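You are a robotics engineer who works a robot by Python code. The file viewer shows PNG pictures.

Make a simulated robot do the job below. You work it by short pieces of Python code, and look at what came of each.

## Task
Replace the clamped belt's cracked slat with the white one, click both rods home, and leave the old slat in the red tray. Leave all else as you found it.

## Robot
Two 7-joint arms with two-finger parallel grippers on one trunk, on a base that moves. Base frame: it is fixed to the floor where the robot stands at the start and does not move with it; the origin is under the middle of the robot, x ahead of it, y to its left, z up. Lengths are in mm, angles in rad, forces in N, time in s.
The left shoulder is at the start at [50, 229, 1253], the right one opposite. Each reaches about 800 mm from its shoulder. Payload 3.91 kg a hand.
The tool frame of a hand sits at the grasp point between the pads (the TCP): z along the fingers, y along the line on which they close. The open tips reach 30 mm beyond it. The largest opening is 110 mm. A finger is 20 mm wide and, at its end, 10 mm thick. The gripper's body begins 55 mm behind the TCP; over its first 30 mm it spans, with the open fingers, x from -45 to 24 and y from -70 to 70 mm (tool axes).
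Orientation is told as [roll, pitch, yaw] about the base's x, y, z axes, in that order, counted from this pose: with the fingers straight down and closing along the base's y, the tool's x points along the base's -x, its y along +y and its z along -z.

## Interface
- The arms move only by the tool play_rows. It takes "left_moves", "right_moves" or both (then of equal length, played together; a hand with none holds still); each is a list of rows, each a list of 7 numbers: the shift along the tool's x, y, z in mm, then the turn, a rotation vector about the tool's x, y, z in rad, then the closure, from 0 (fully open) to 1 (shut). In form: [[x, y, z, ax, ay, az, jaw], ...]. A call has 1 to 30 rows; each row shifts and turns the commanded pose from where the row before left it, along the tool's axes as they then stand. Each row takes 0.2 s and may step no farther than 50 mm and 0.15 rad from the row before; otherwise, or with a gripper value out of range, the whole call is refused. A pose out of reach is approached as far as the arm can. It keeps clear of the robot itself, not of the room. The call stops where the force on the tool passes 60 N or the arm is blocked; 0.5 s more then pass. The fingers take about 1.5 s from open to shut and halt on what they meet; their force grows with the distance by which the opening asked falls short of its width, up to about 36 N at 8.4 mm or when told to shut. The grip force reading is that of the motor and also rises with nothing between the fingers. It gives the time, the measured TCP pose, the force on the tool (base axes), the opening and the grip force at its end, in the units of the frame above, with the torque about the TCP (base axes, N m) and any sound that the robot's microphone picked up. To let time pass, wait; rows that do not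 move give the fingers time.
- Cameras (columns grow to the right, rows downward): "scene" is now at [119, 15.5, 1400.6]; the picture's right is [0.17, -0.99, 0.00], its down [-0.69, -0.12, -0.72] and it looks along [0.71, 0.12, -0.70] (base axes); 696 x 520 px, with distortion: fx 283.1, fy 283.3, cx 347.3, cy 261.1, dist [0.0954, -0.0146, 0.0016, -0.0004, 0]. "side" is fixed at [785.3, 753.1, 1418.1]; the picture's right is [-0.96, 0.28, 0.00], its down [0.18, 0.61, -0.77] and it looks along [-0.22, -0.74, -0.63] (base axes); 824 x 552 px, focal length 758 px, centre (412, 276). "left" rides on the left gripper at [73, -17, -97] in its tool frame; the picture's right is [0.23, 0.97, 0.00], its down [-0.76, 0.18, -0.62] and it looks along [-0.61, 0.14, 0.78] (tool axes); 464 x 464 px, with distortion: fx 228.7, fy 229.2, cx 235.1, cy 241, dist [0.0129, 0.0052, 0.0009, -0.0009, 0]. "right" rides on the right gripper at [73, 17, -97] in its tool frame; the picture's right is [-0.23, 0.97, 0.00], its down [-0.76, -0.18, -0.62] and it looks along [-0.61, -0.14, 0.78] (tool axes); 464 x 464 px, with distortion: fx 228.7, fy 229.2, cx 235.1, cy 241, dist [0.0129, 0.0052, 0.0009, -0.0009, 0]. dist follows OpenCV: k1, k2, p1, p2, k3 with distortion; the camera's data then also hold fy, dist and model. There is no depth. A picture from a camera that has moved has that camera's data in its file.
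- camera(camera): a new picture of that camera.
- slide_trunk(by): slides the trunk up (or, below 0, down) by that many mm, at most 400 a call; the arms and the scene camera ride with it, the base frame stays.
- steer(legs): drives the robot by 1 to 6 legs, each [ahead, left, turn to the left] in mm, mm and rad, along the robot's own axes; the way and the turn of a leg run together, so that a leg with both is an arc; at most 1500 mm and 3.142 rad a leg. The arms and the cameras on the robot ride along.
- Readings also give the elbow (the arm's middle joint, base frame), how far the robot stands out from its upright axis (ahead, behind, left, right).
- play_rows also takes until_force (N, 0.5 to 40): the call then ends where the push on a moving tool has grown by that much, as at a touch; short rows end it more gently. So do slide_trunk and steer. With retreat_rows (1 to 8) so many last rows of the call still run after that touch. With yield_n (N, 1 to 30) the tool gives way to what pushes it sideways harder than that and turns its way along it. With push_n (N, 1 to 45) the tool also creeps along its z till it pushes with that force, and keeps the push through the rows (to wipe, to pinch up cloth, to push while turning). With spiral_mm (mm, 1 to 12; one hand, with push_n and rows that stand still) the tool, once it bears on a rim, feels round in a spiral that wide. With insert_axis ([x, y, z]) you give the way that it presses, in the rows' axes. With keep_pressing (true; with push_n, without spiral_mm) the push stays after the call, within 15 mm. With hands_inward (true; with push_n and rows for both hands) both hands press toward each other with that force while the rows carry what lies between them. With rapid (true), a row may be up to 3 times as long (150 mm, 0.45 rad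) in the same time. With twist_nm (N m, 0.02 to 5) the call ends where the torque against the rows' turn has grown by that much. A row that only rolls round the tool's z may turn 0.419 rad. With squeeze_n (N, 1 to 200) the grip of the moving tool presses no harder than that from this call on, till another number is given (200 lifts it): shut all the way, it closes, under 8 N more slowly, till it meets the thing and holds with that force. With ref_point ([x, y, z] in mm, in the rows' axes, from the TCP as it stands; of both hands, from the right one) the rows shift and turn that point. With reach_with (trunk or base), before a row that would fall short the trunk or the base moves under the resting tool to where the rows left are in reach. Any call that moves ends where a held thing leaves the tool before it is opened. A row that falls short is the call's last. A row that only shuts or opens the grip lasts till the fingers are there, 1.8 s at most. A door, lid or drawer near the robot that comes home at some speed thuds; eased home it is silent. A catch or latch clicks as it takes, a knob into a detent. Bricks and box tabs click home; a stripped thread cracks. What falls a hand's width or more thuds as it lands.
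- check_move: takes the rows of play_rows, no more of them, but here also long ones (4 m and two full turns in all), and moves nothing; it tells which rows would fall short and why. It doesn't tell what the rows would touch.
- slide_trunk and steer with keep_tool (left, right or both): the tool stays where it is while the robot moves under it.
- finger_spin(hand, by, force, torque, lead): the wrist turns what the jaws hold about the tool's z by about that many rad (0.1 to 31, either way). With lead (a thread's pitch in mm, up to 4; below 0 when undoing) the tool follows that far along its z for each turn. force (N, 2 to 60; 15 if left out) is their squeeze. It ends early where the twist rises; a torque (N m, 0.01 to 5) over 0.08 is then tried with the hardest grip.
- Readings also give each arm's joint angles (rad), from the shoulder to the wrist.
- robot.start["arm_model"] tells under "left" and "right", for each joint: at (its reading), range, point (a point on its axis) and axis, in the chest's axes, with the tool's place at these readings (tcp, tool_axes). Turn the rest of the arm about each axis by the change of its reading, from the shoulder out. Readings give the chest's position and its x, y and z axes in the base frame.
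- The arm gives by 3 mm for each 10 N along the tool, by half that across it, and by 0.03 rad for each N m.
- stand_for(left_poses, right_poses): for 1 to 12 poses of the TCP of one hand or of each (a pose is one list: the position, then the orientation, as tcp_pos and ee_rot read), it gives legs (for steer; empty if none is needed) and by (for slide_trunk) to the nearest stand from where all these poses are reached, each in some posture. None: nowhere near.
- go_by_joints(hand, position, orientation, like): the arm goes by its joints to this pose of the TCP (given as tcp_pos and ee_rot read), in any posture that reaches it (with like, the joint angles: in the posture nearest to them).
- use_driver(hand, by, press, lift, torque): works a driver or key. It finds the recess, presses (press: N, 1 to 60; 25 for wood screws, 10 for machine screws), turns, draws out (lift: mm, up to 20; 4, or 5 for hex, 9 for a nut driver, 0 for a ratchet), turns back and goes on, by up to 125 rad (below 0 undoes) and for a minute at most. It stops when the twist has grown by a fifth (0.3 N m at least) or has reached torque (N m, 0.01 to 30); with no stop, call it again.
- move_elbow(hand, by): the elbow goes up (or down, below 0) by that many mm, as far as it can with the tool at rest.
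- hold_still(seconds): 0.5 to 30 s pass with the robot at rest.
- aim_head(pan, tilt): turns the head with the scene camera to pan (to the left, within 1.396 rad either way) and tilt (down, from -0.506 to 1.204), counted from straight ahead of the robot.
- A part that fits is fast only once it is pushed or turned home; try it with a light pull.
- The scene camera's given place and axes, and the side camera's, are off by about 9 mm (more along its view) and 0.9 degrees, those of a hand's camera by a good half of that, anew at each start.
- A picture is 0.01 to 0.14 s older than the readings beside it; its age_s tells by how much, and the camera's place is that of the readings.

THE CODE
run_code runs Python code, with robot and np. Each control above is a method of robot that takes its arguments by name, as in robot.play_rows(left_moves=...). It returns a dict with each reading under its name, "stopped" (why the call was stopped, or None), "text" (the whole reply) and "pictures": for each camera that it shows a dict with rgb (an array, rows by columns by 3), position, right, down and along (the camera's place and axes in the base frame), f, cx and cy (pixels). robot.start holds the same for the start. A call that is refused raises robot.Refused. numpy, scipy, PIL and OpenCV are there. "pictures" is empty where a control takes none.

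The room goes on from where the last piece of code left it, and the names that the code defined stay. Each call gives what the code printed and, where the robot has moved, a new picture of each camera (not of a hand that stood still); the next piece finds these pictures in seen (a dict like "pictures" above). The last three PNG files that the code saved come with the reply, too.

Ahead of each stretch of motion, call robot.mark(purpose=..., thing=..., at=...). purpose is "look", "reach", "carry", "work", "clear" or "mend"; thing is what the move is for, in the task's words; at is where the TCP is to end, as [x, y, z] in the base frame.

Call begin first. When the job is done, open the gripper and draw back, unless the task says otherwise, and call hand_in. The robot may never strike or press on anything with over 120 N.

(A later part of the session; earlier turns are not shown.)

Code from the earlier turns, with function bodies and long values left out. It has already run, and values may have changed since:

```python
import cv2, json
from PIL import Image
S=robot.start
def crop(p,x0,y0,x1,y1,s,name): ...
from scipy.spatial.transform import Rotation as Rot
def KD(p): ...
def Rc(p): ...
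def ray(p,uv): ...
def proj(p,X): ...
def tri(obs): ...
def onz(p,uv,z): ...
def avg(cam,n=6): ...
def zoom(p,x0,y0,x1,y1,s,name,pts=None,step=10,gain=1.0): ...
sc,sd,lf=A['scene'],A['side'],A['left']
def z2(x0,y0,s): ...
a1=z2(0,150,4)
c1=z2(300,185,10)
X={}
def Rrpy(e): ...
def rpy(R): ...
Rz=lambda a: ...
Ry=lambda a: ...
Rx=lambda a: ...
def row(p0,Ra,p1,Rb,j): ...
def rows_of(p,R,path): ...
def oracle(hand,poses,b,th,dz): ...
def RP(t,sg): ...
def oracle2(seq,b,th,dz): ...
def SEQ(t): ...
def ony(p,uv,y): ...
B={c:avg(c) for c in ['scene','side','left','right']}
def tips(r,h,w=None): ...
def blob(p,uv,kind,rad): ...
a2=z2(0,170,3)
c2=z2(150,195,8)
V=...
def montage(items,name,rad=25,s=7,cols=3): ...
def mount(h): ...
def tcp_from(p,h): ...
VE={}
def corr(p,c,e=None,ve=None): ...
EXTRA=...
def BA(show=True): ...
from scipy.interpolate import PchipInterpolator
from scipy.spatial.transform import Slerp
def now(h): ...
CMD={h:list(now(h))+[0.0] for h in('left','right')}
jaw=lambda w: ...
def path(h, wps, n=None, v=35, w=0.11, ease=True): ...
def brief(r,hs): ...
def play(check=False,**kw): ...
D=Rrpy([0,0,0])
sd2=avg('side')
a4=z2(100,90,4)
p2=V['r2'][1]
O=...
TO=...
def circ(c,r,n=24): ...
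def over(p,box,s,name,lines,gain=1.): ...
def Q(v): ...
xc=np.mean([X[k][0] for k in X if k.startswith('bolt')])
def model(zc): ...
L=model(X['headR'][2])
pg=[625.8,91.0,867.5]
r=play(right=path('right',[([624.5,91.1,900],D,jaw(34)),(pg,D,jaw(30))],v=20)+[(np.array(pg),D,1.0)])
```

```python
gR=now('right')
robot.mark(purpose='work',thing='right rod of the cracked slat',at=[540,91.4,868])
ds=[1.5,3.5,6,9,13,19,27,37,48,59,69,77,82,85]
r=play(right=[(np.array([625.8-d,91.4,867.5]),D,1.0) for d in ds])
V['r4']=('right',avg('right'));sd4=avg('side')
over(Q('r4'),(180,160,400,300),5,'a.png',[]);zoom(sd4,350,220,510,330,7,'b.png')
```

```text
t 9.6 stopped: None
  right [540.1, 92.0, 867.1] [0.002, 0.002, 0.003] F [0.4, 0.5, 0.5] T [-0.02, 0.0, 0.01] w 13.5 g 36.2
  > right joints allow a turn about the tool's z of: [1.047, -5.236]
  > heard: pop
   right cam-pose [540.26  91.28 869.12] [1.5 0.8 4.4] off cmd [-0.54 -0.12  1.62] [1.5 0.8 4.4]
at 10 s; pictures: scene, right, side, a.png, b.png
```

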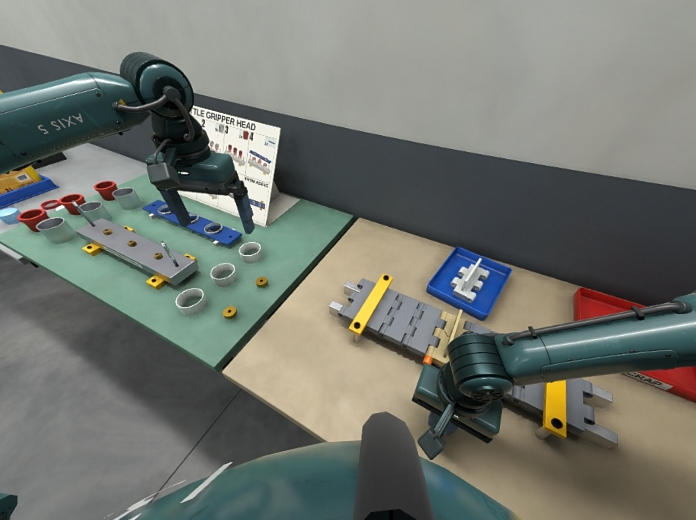

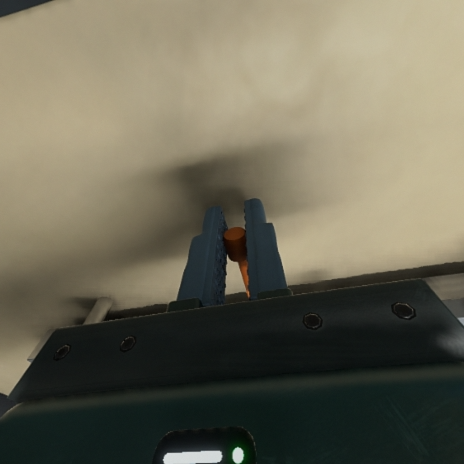

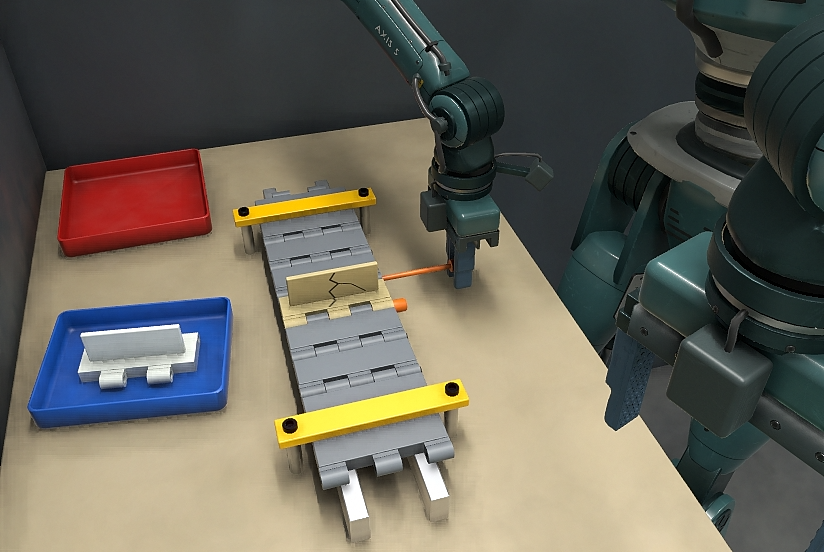

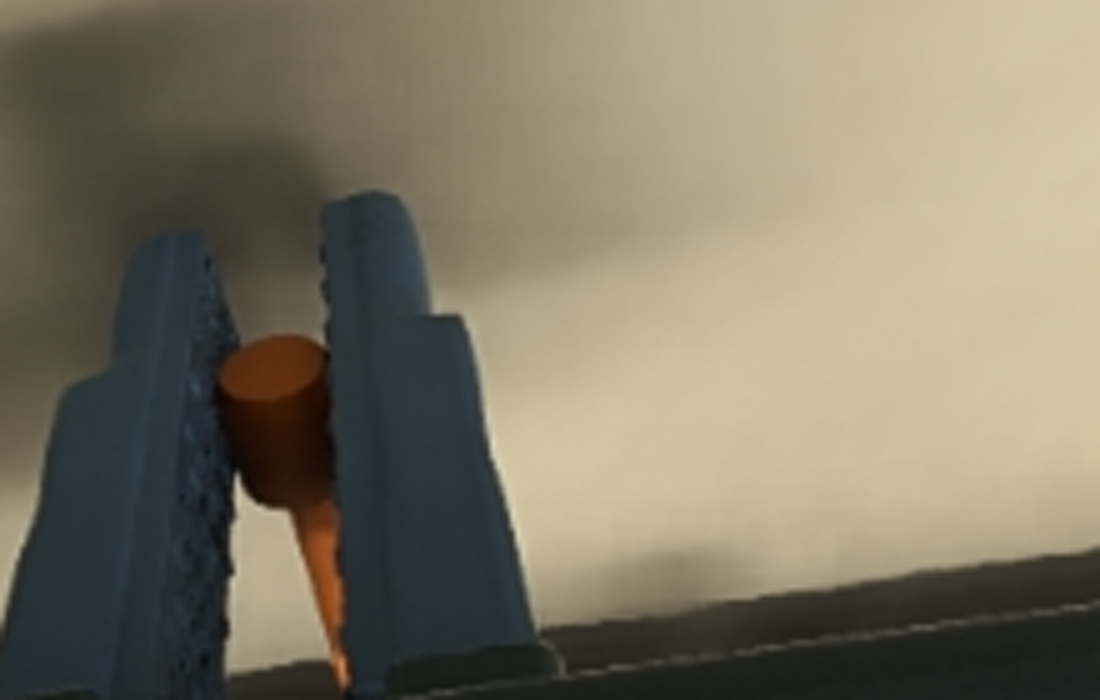

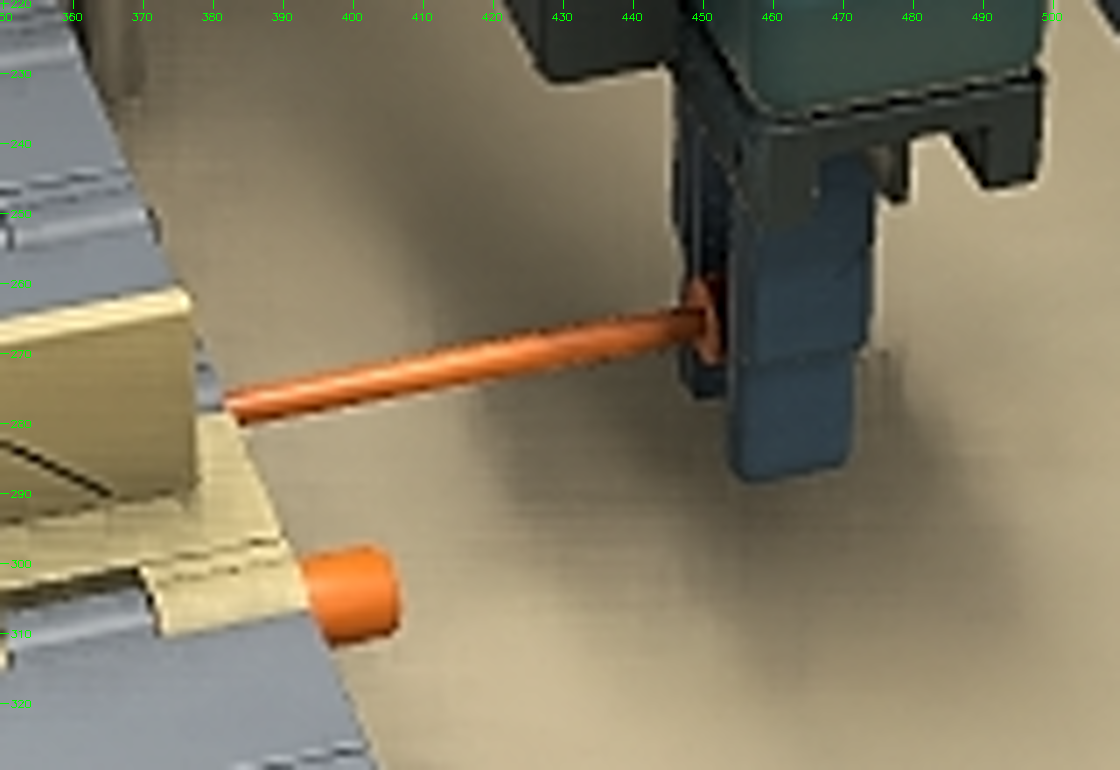

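```python
m=montage([(B['left'],(37,110),2.0),(B['left'],(37,143),2.0),(lf,(226,245),2.0),(sd,(124,378),1.0),(sd,(285,325),1.8),(B['right'],(20,250),2.0)],'a.png',rad=15,s=13)
for k in ['headL']: print(proj(Q('sd'),[[757.4,141.7,860.5],[760,141.7,860.5]]))
print(sd['rgb'][322:334,280:290,0].astype(int)-sd['rgb'][322:334,280:290,1])
L=[circ([637.4+24*i+.3,141.7+4*50.8,860.5],rr) for i in (0,2,4) for rr in (3.5,7.5)]
over(Q('l1'),(10,55,70,165),10,'b.png',L,gain=2.2)
```

```text
[[284.67 327.97]
 [282.27 328.45]]
[[ 2  4  8 13 16 18 18 17 18 18]
 [ 3  4  6 12  6 17 17 17 18 17]
 [ 3  4  6  9 14 16 17 16 16 17]
 [ 4  4  5  8 12 15 16 16 15 15]
 [ 3  3  4  6 10 13 14 14 13 11]
 [ 3  3  3  4  7 11 10  8  8  6]
 [ 3  4  3  3  5  5  3  1  0 -1]
 [ 4  3  2  2  3  1 -2 -3 -4 -4]
 [ 3  3  3  3  3  1 -2 -5 -6 -5]
 [ 4  3  2  3  4  2 -3 -5 -6 -6]
 [ 5  3  4  4  3  2 -1 -4 -6 -6]
 [ 6  4  4  4  4  4  1 -3 -5 -5]]
at 10 s; pictures: a.png, b.png
```

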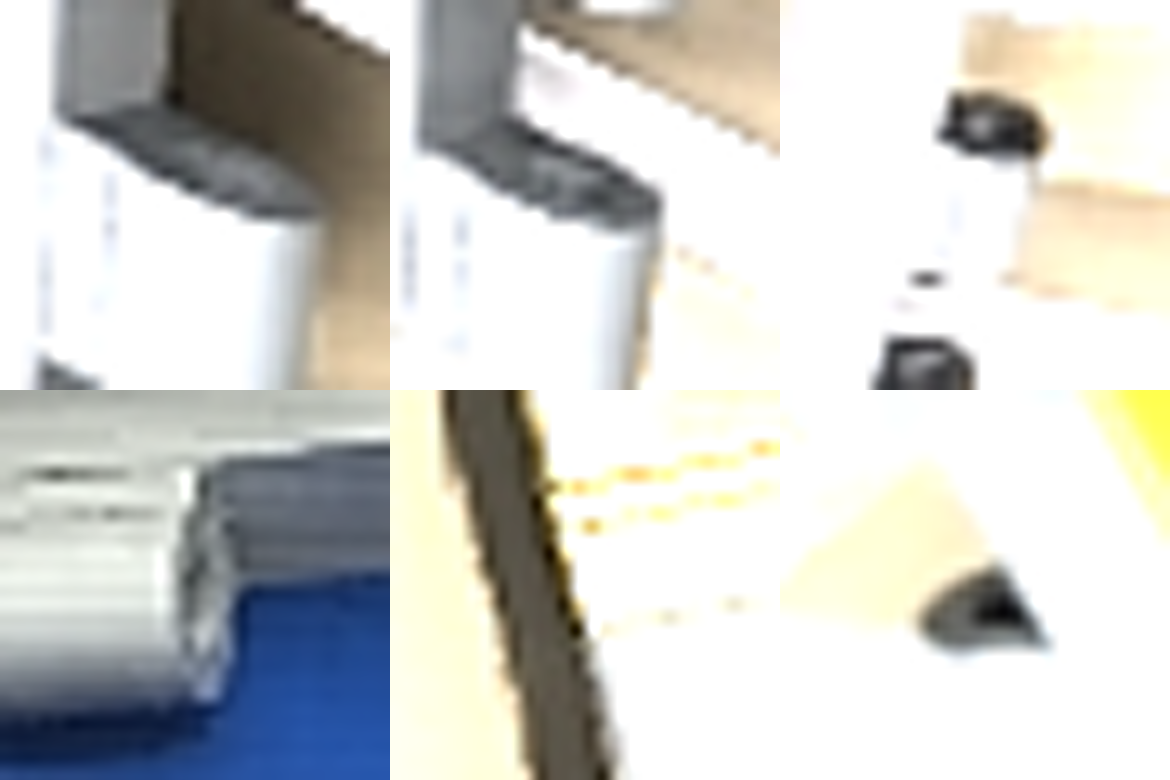

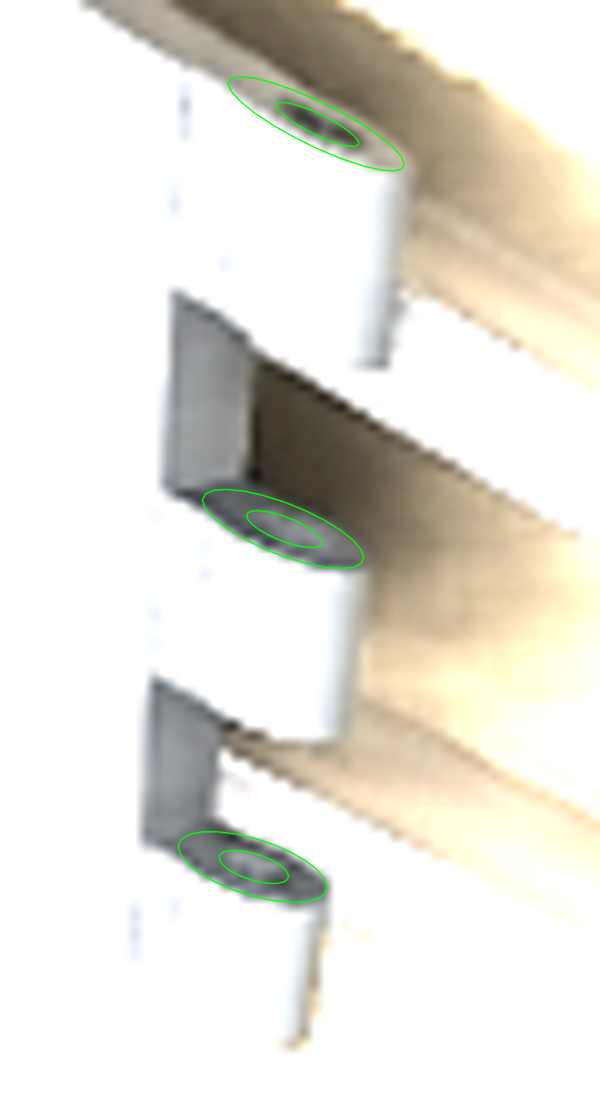

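```python
robot.mark(purpose='work',thing='right rod of the cracked slat',at=[527,91.4,867])
r=play(right=[(np.array([x,91.4,z]),D,1.0) for x,z in[(537,867),(532,866.5),(528.7,866),(527.4,866)]]+[(np.array([527.4,91.4,866]),D,jaw(28))])
V['r5']=('right',avg('right'));sd5=avg('side')
over(Q('r5'),(180,160,400,300),5,'a.png',[]);over(corr(sd5,'side'),(350,220,510,330),7,'b.png',[np.array([[637,91.3,861],[530,91.3,861]])])
```

```text
t 10.9 stopped: None
  right [526.1, 90.5, 868.0] [0.002, 0.0, 0.003] F [0.6, 1.0, -0.6] T [0.03, 0.01, -0.02] w 28.5 g 0.0
  > right joints allow a turn about the tool's z of: [1.047, -5.236]
   right cam-pose [526.89  89.78 867.63] [ 2.1 -1.   2.2] off cmd [-0.51 -1.62  1.63] [ 2.1 -1.   2.2]
at 11 s; pictures: scene, right, side, a.png, b.png
```

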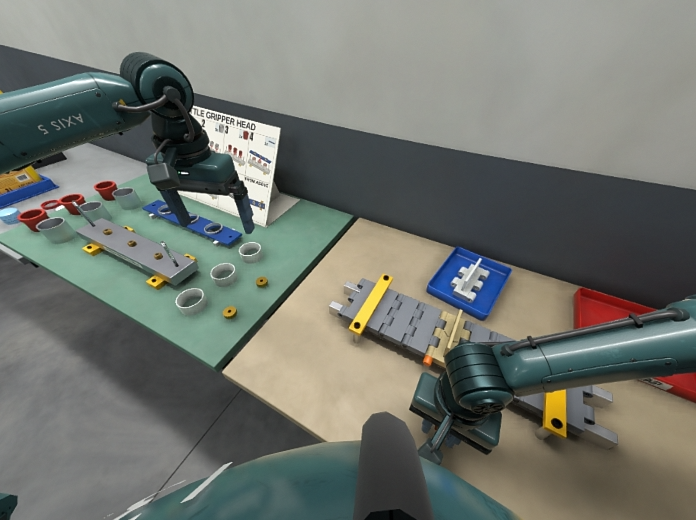

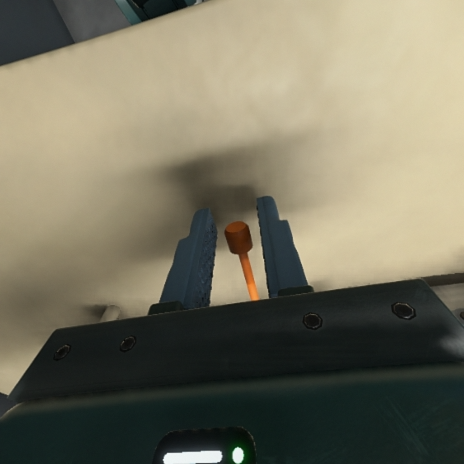

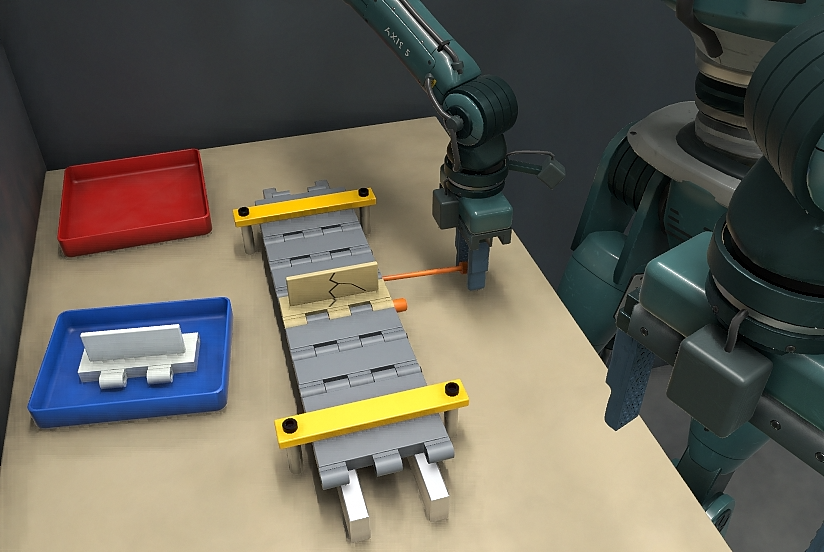

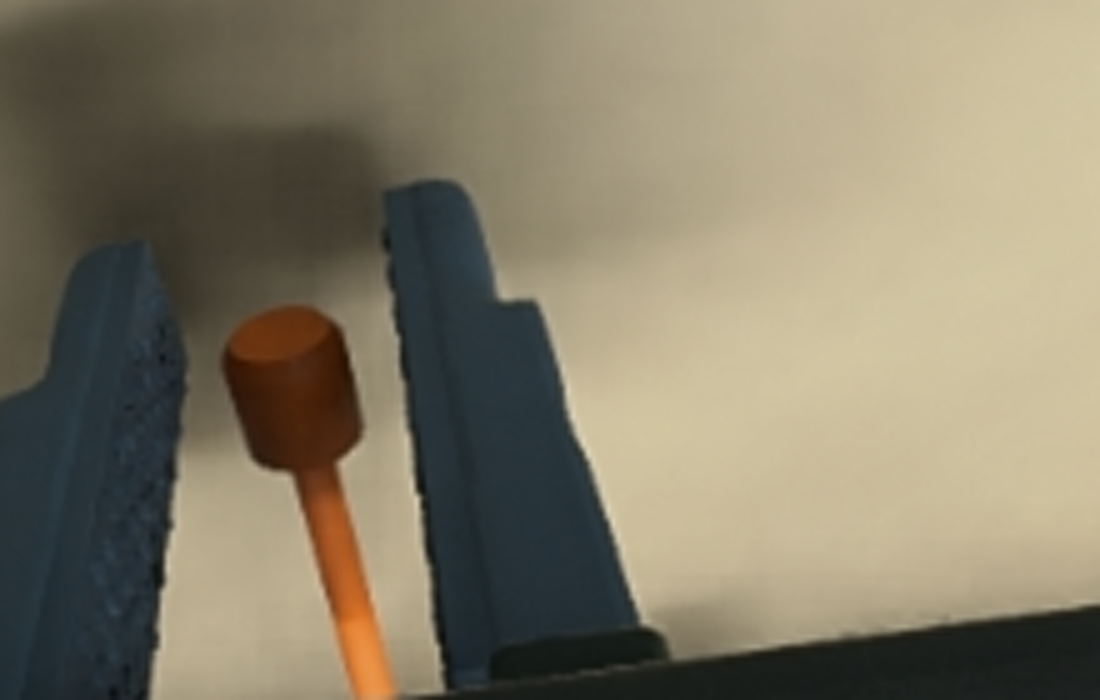

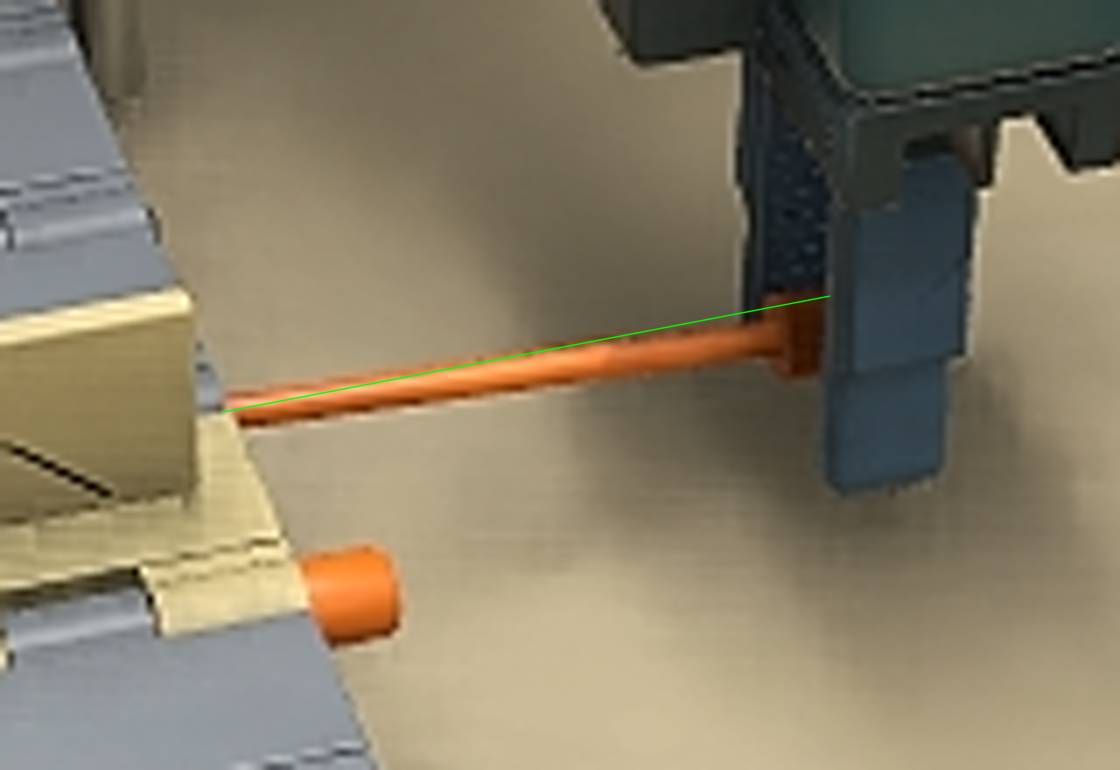

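```python
T3=Rrpy([0,0.3,0])
robot.mark(purpose='reach',thing='left rod of the cracked slat',at=[623,142,925])
n=15
pr=path('right',[([527.4,91.4,925],D,jaw(30)),([600,10,960],Rrpy([0,.12,0]),jaw(30)),([700,-65,965],T3,jaw(30))],n=12)
pr+= [pr[-1]]*(n-12)
r=play(left=path('left',[([610,230,1000],Rrpy([0,0,.08]),jaw(50)),([623,142,925],D,jaw(38))],n=n),right=pr)
V['l2']=('left',avg('left'));V['r6']=('right',avg('right'))
zoom(V['l2'][1],80,90,380,300,4,'a.png',pts=proj(Q('l2'),[X[k] for k in['headL','finN','pinL1','pinR1','pinR2','boltLN']]))
```

```text
t 14.4 stopped: None
  left [623.8, 143.2, 925.1] [0.001, 0.002, 0.002] F [-0.1, 0.3, 0.2] T [0.0, -0.03, 0.0] w 37.7 g 0.1
  right [699.9, -63.9, 965.9] [0.001, 0.297, 0.001] F [-0.7, 0.1, 0.6] T [-0.02, -0.04, 0.04] w 28.5 g 0.0
  > left joints allow a turn about the tool's z of: [0.873, -5.411]
  > right joints allow a turn about the tool's z of: [2.094, -3.84]
   left cam-pose [623.23 142.87 924.8 ] [0.9 2.9 2.7] off cmd [ 0.23  0.87 -0.2 ] [0.9 3.  2.7]
   right cam-pose [698.49 -65.09 967.17] [ -2.5 298.2   0.8] off cmd [-1.51 -0.09  2.17] [-2.4 -1.9  1.6]
at 14 s; pictures: scene, right, left, side, a.png
```

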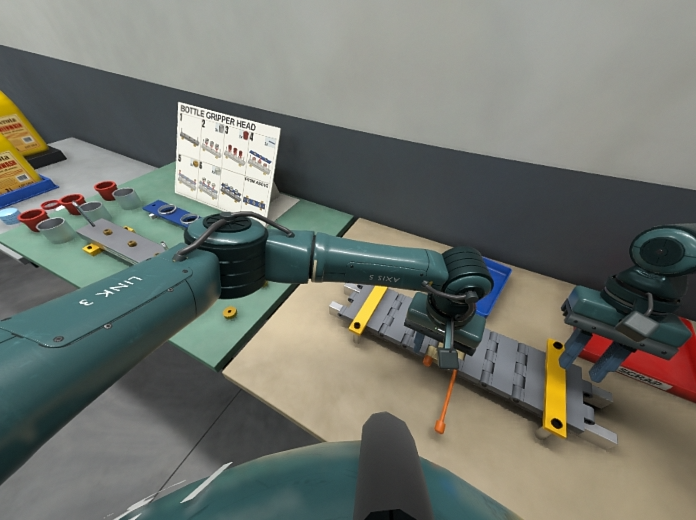

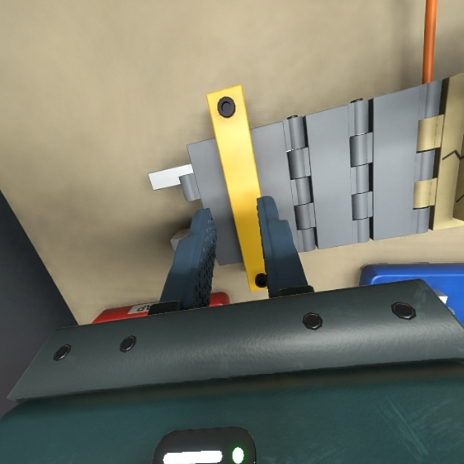

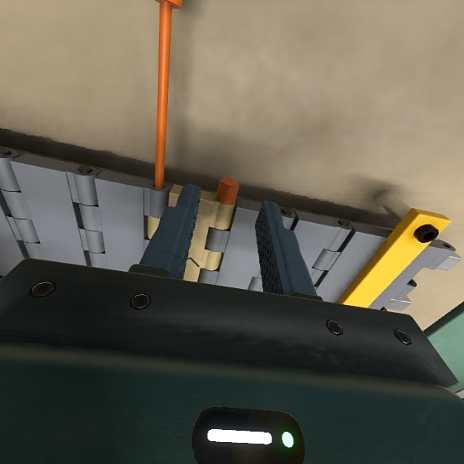

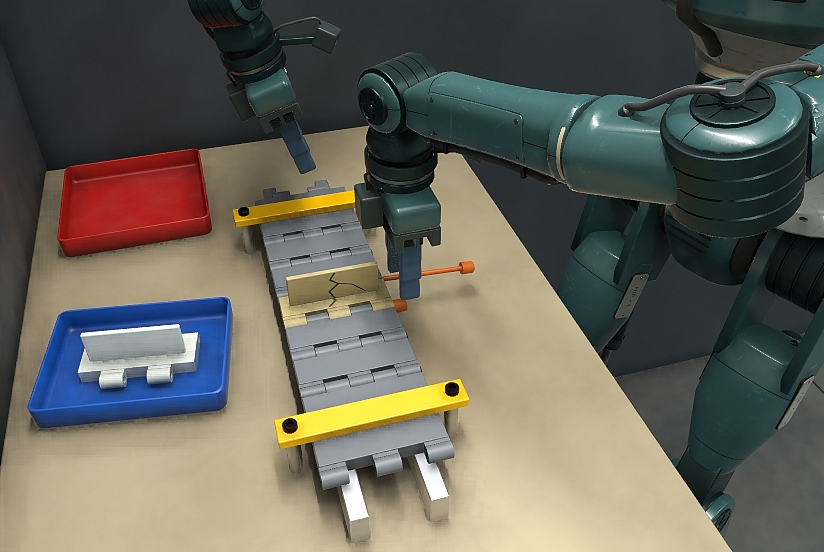

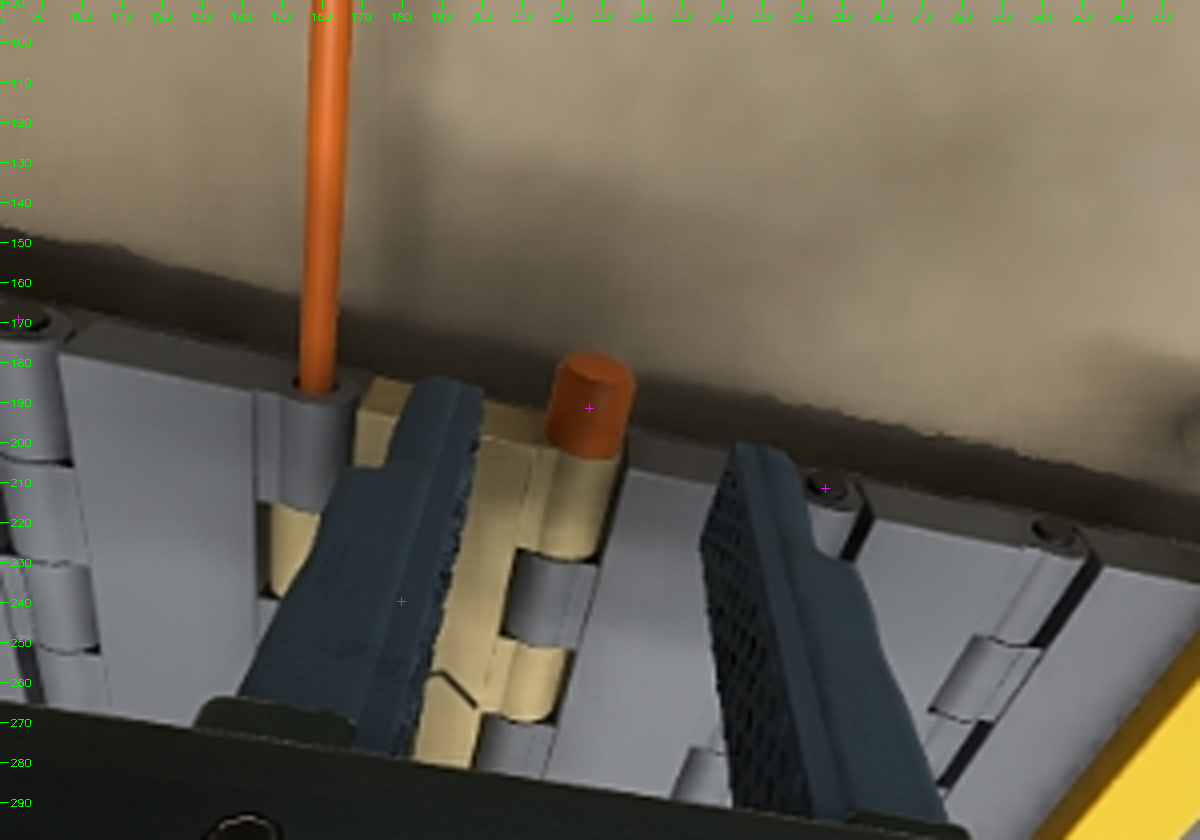

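```python
a5=z2(80,90,4);pl=V['l2'][1];p6=V['r6'][1];a6=z2(180,160,5)
O+=[('l2','headL',blob(pl,a5(590,406),'or',18),.4),('l2','pinL1',a5(826,488),.5),('l2','pinR1',a5(20,318),.7),('l2','boltLN',blob(pl,(426,233),'dark',11),.8),
('r6','boltRN',(226,106.5),.7),('r3','headL',blob(V['r3'][1],a6(725,343),'or',26) if 0 else a6(744,343),.5)]
TO+=[('l2','l2',(10,18.9,30),a5(737,441),.7),('l2','l2',(-10,18.9,30),a5(699,543),.7),('l2','l2',(10,-18.9,30),a5(484,387),.7)]
BA(False);print(X['headL'],X['headR'],VE['l2'],VE['r6'],VE['r3'])
robot.mark(purpose='reach',thing='left rod of the cracked slat',at=[625,142,868])
pg=[625.0,141.4,868]
DL=Rrpy([0,-0.002,-0.002])
r=play(left=path('left',[([624,141.5,900],DL,jaw(33)),(pg,DL,jaw(30))],v=20)+[(np.array(pg),DL,1.0)])
gL=now('left');V['l3']=('left',avg('left'))
over(Q('l3'),(120,150,340,290),5,'a.png',[])
```

```text
[628.82 141.66 861.58] [628.65  91.11 861.56] [ 0.07 -0.06  0.1  -0.06 -0.12 -0.03] [ 0.14 -0.04 -0.02 -0.04 -0.18  0.02] [-0.03  0.13  0.01  0.08  0.02  0.07]
t 16.5 stopped: None
  left [625.4, 141.6, 867.8] [0.008, -0.005, -0.005] F [-1.5, 2.6, 0.2] T [0.02, -0.02, 0.01] w 13.8 g 35.8
  > left joints allow a turn about the tool's z of: [0.873, -5.585]
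   left cam-pose [624.65 142.33 868.08] [ 5.4 -5.4 -3.8] off cmd [-0.35  0.93  0.08] [ 5.4 -3.4 -1.8]
at 17 s; pictures: scene, left, side, a.png
```

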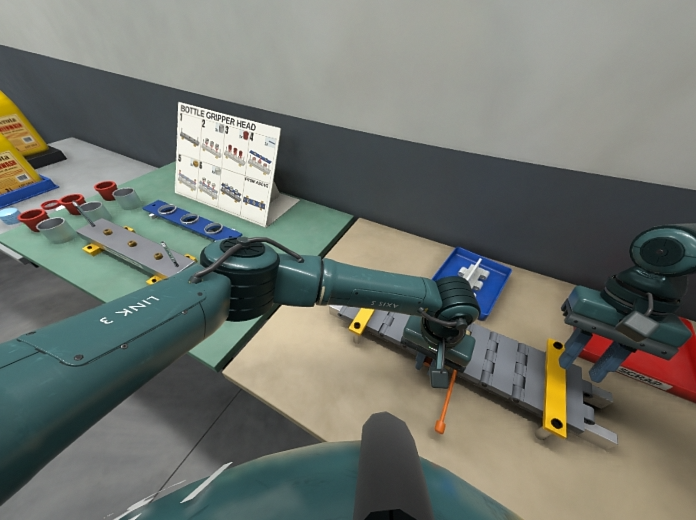

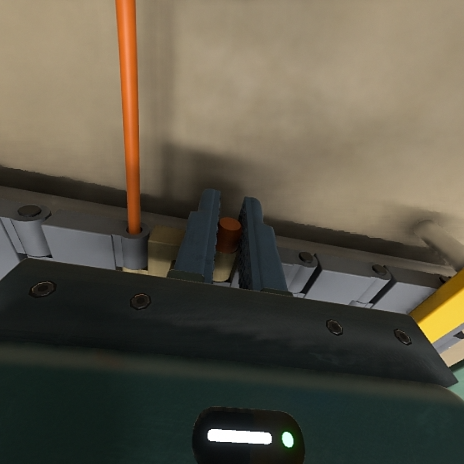

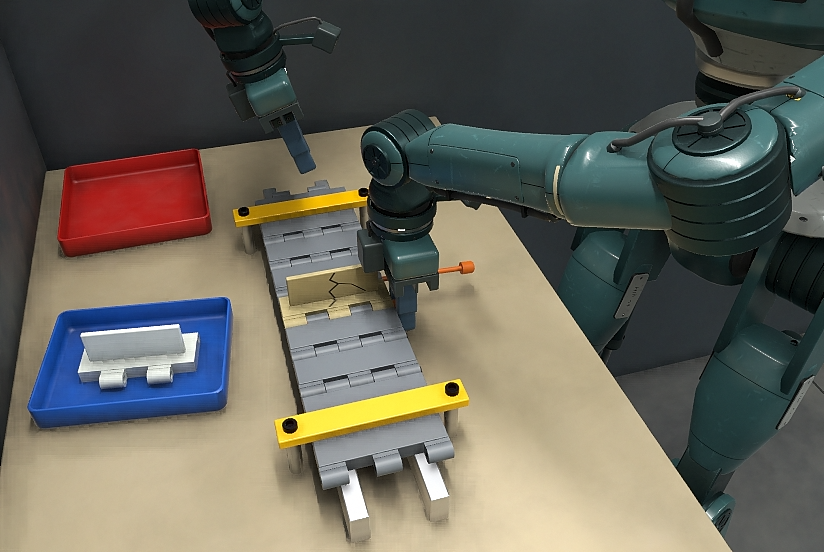

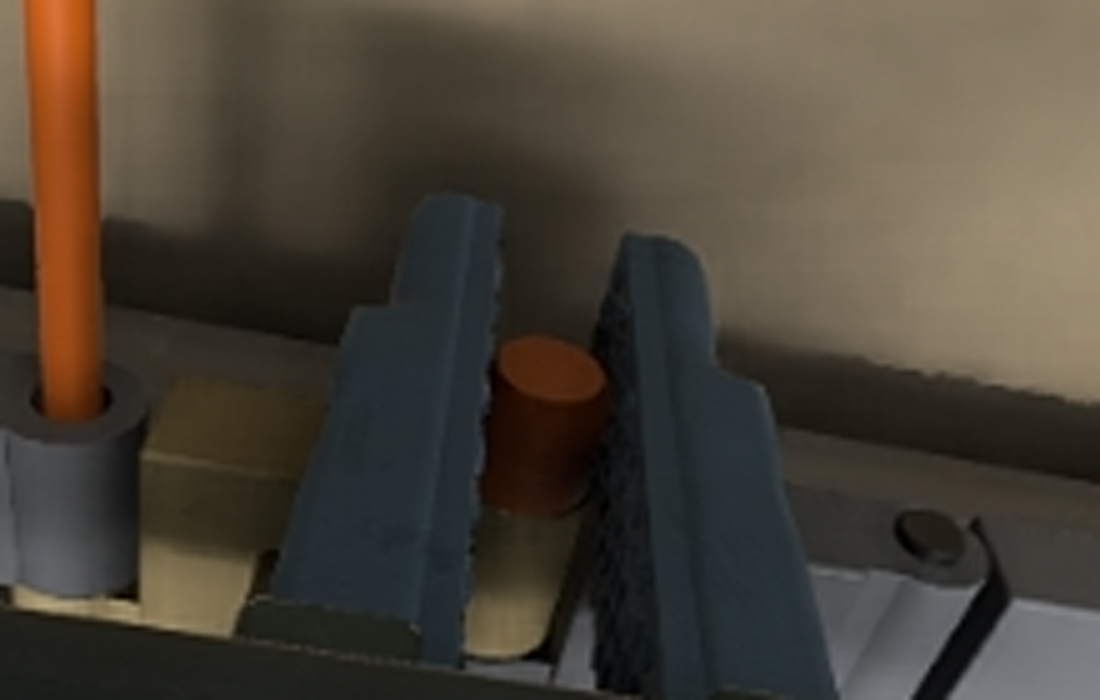

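```python
wc=(X['wfinN']+X['wfinF'])/2;dv=X['wfinF']-X['wfinN'];wy=np.arctan2(dv[1],dv[0]);print(wc,wy)
def chk(off,t):
    Rw=Rrpy([0,t,np.pi+wy]);pw=wc+Rz(np.pi+wy)@[off,0,-1]
    pp=[([790,-100,960],Rrpy([0,t,1.5]),.7),([885,-190,875],Rrpy([0,t,2.9]),.7),([885,-190,940],Rrpy([0,t,2.9]),.7),(pw+[0,0,60],Rw,.7),(pw,Rw,.7)]
    return robot.check_move(right_moves=rows_of(CMD['right'][0],CMD['right'][1],pp))['text']
for off in (10,0,-10,-20): print(off,chk(off,.3))
robot.mark(purpose='work',thing='left rod of the cracked slat',at=[493,142,868])
ds=[1.5,3.5,6,9,13,19,28,40,54,68,82,95,106,115,122,127,130.5,132]
pl_=[(np.array([625-d,141.6,868]),DL,1.0) for d in ds]
pr=path('right',[([708,116.3,952],T3,jaw(30))],n=7)
pl_+=[pl_[-1]]*2
pr=[tuple(CMD['right'])]*(len(pl_)-7)+pr
r=play(left=pl_,right=pr)
V['l4']=('left',avg('left'));V['r7']=('right',avg('right'));sd7=avg('side')
over(Q('l4'),(120,150,340,290),5,'a.png',[])
over(corr(sd7,'side'),(350,230,530,340),6,'b.png',[np.array([[637,141.9,861],[500,141.9,861]])])
over(Q('r7'),(150,0,380,300),4,'c.png',[np.array([[x,141.9,861] for x in np.linspace(637,560,5)])])
```

```text
[913.87 115.3  876.79] -0.14878327055866403
10 every row is in reach
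0 every row is in reach
-10 every row is in reach
-20 right hand would fall short: row 5 (row 5: joint 4 at its end (1 is at the shoulder); short by 24.0 mm and 0.0 rad; the last pose is in reach with the trunk moved by -50.0 mm; with reach_with the robot looks for a place from which the rows are in reach)
t 21.0 stopped: None
  left [493.5, 141.2, 867.0] [0.0, -0.003, -0.002] F [0.2, 0.6, 0.6] T [-0.01, 0.0, 0.03] w 13.8 g 36.5
  right [708.0, 117.5, 952.7] [-0.001, 0.299, 0.001] F [0.1, 0.2, 0.2] T [-0.02, -0.02, 0.01] w 28.5 g 0.1
  > left joints allow a turn about the tool's z of: [1.396, -5.236]
  > right joints allow a turn about the tool's z of: [2.094, -4.014]
  > heard: pop
   left cam-pose [492.97 142.1  866.47] [-0.1 -3.8 -2.3] off cmd [-0.03  0.5  -1.53] [-0.1 -1.8 -0.3]
   right cam-pose [707.95 117.42 953.13] [ -0.8 300.9  -0.4] off cmd [-0.05  1.12  1.13] [-0.8  0.9 -0.2]
at 21 s; pictures: scene, right, left, side, a.png, b.png, c.png
```

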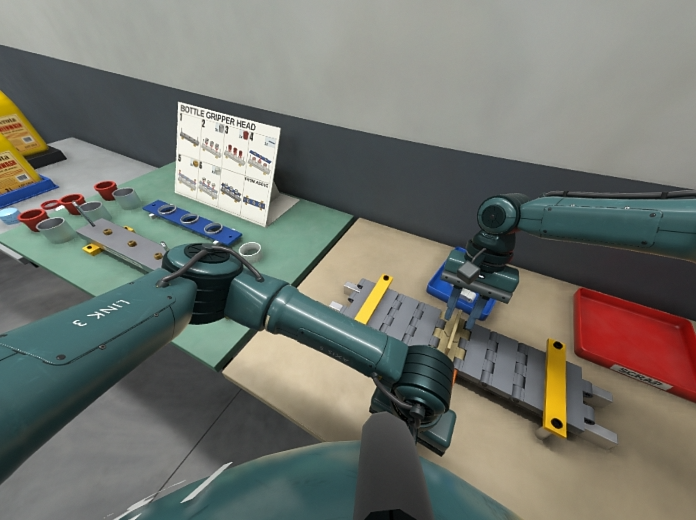

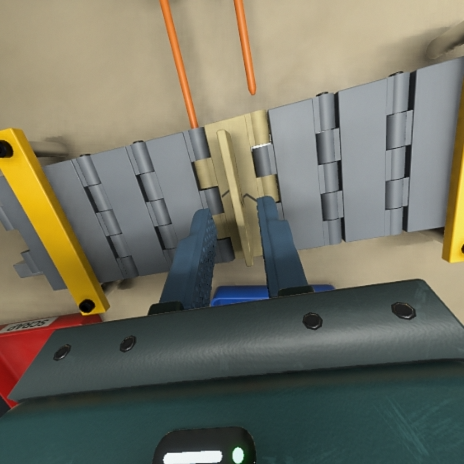

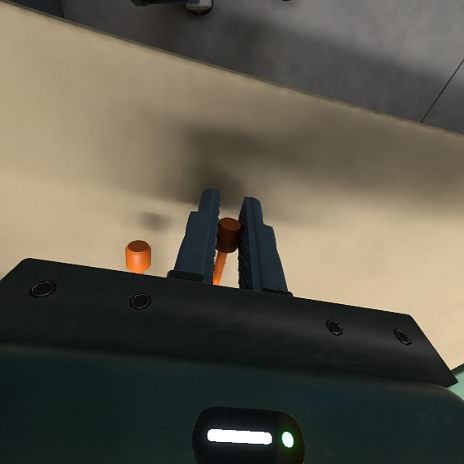

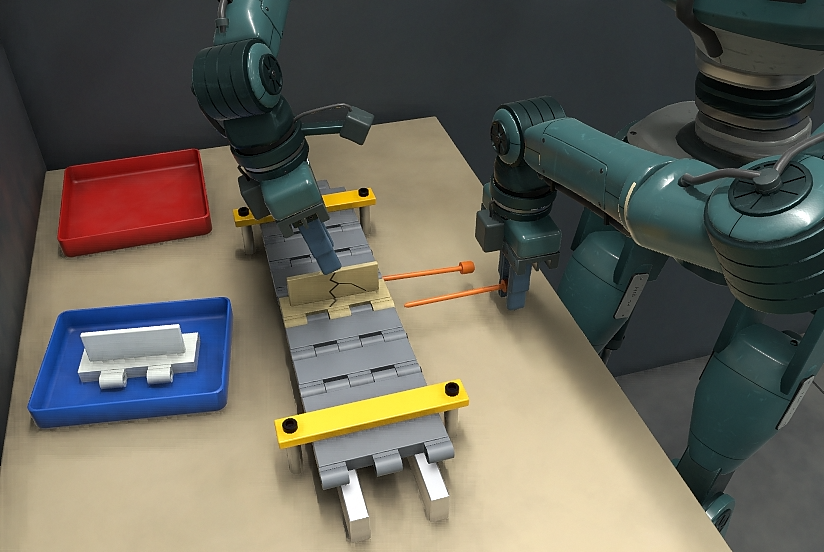

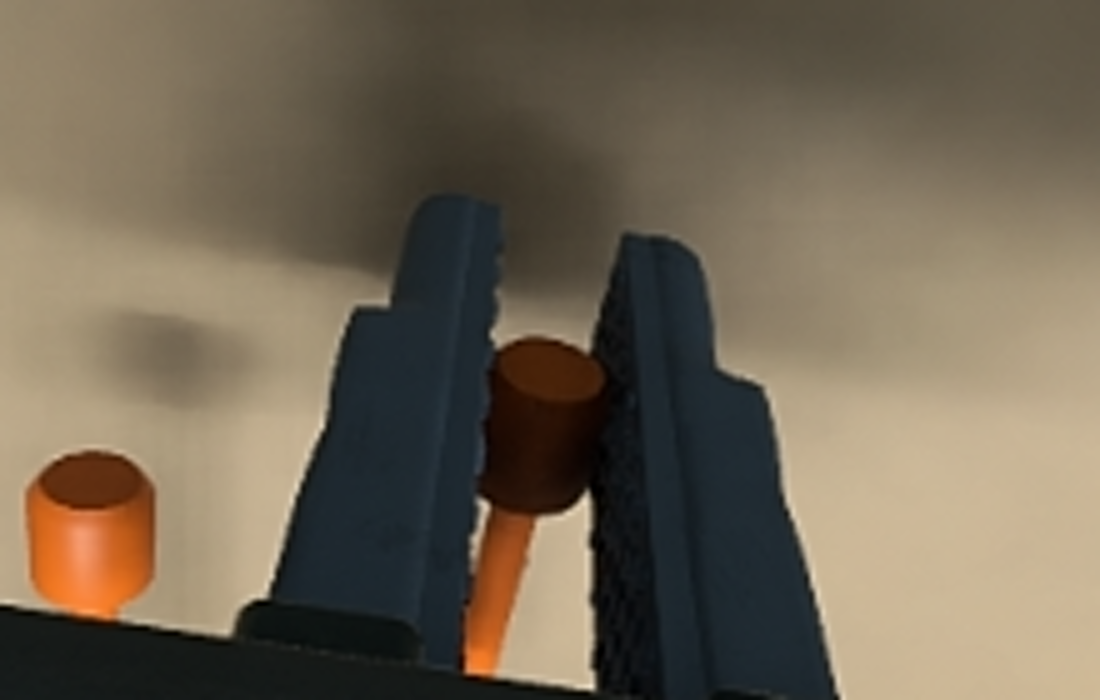

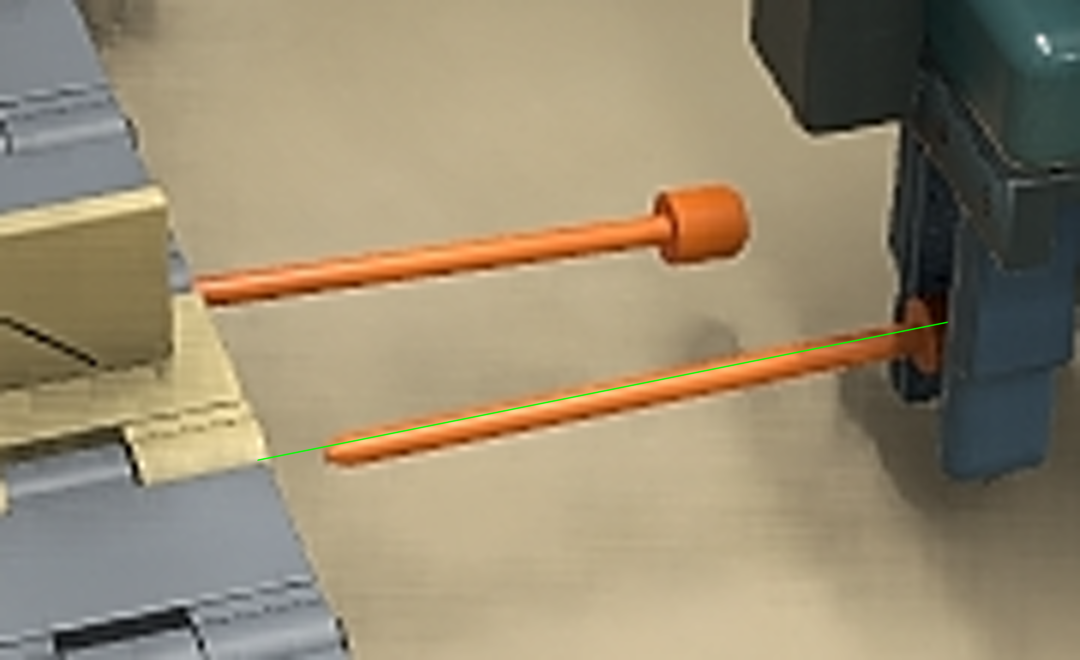

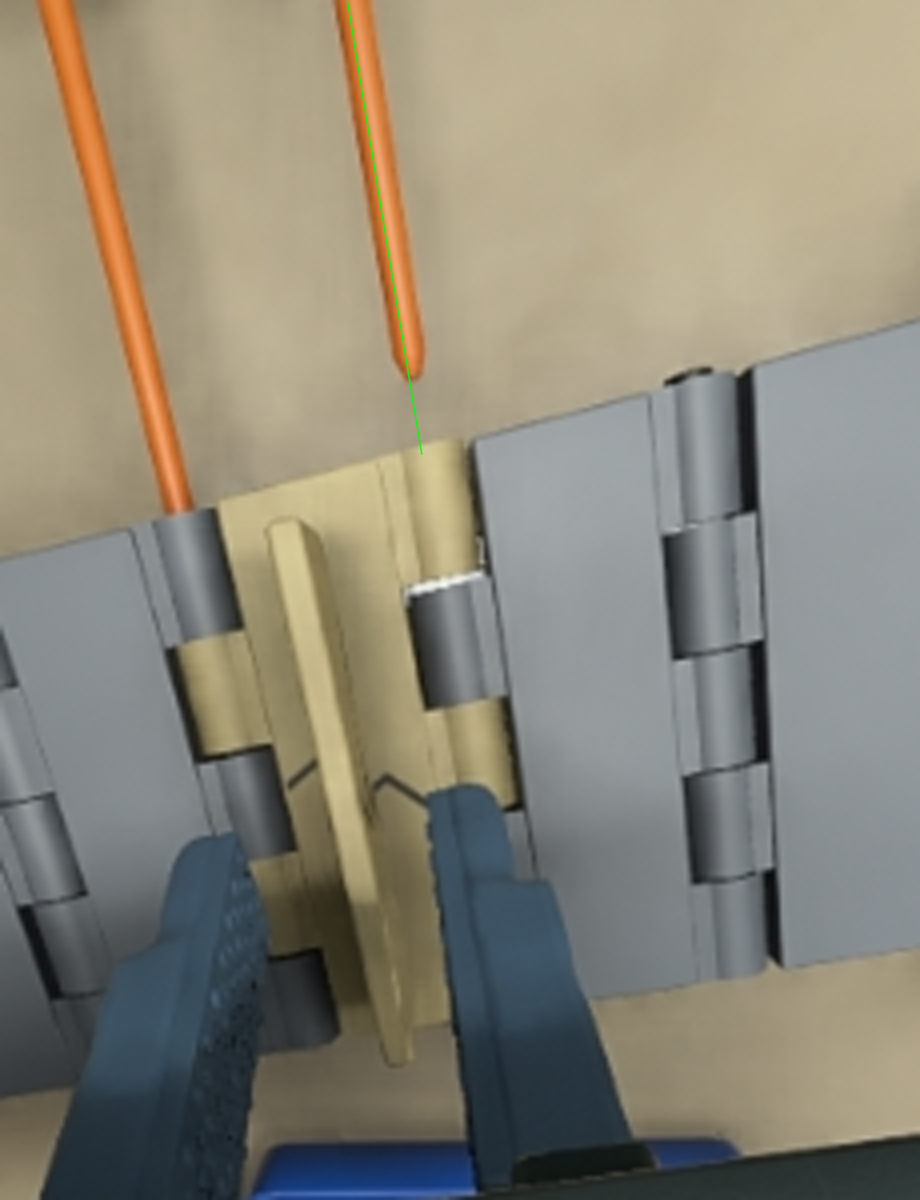

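```python
c7=z2(150,0,4);p7=V['r7'][1]
O+=[('r7','boltRF',blob(p7,(87,306),'dark',10),.7),('r7','pinL1',c7(689,377),.6),('r7','finN',c7(286,519),.8),('r7','finF',c7(397,1065),.8)]
BA(False);print(X['finN'],X['finF'],VE['r7'])
print(onz(Q('r7'),c7(286,519),905.5),onz(Q('r7'),c7(397,1065),905.5))
b7=z2(350,230,6)
print('tip',tri([(Q('r7'),c7(413,380)),(Q('sd'),b7(325,455))]))
robot.mark(purpose='reach',thing='cracked slat',at=[706,116.3,905])
pg=[706,115.8,904]
r=play(right=path('right',[(pg,T3,jaw(20))],v=20)+[(np.array(pg),T3,1.0)])
gS=now('right');V['r8']=('right',avg('right'));sd8=avg('side')
over(Q('r8'),(130,0,380,300),4,'a.png',[]);zoom(sd8,265,230,415,340,7,'b.png')
```

```text
[647.   116.82 905.44] [745.99 115.82 906.02] [ 0.24 -0.49  0.26 -0.7  -0.39  0.21]
[647.03 117.29 905.5 ] [745.94 115.8  905.5 ]
tip (array([624.03, 142.  , 858.83]), array([0.3, 0.3]))
t 23.0 stopped: None
  right [704.9, 116.5, 905.3] [-0.001, 0.299, -0.001] F [-0.3, 0.3, 0.4] T [0.01, -0.01, -0.02] w 5.7 g 35.5
  > right joints allow a turn about the tool's z of: [2.094, -4.014]
   right cam-pose [706.49 115.87 905.06] [ -0.9 300.4  -1.6] off cmd [0.49 0.07 1.06] [-0.8  0.4 -1.4]
at 23 s; pictures: scene, right, side, a.png, b.png
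```

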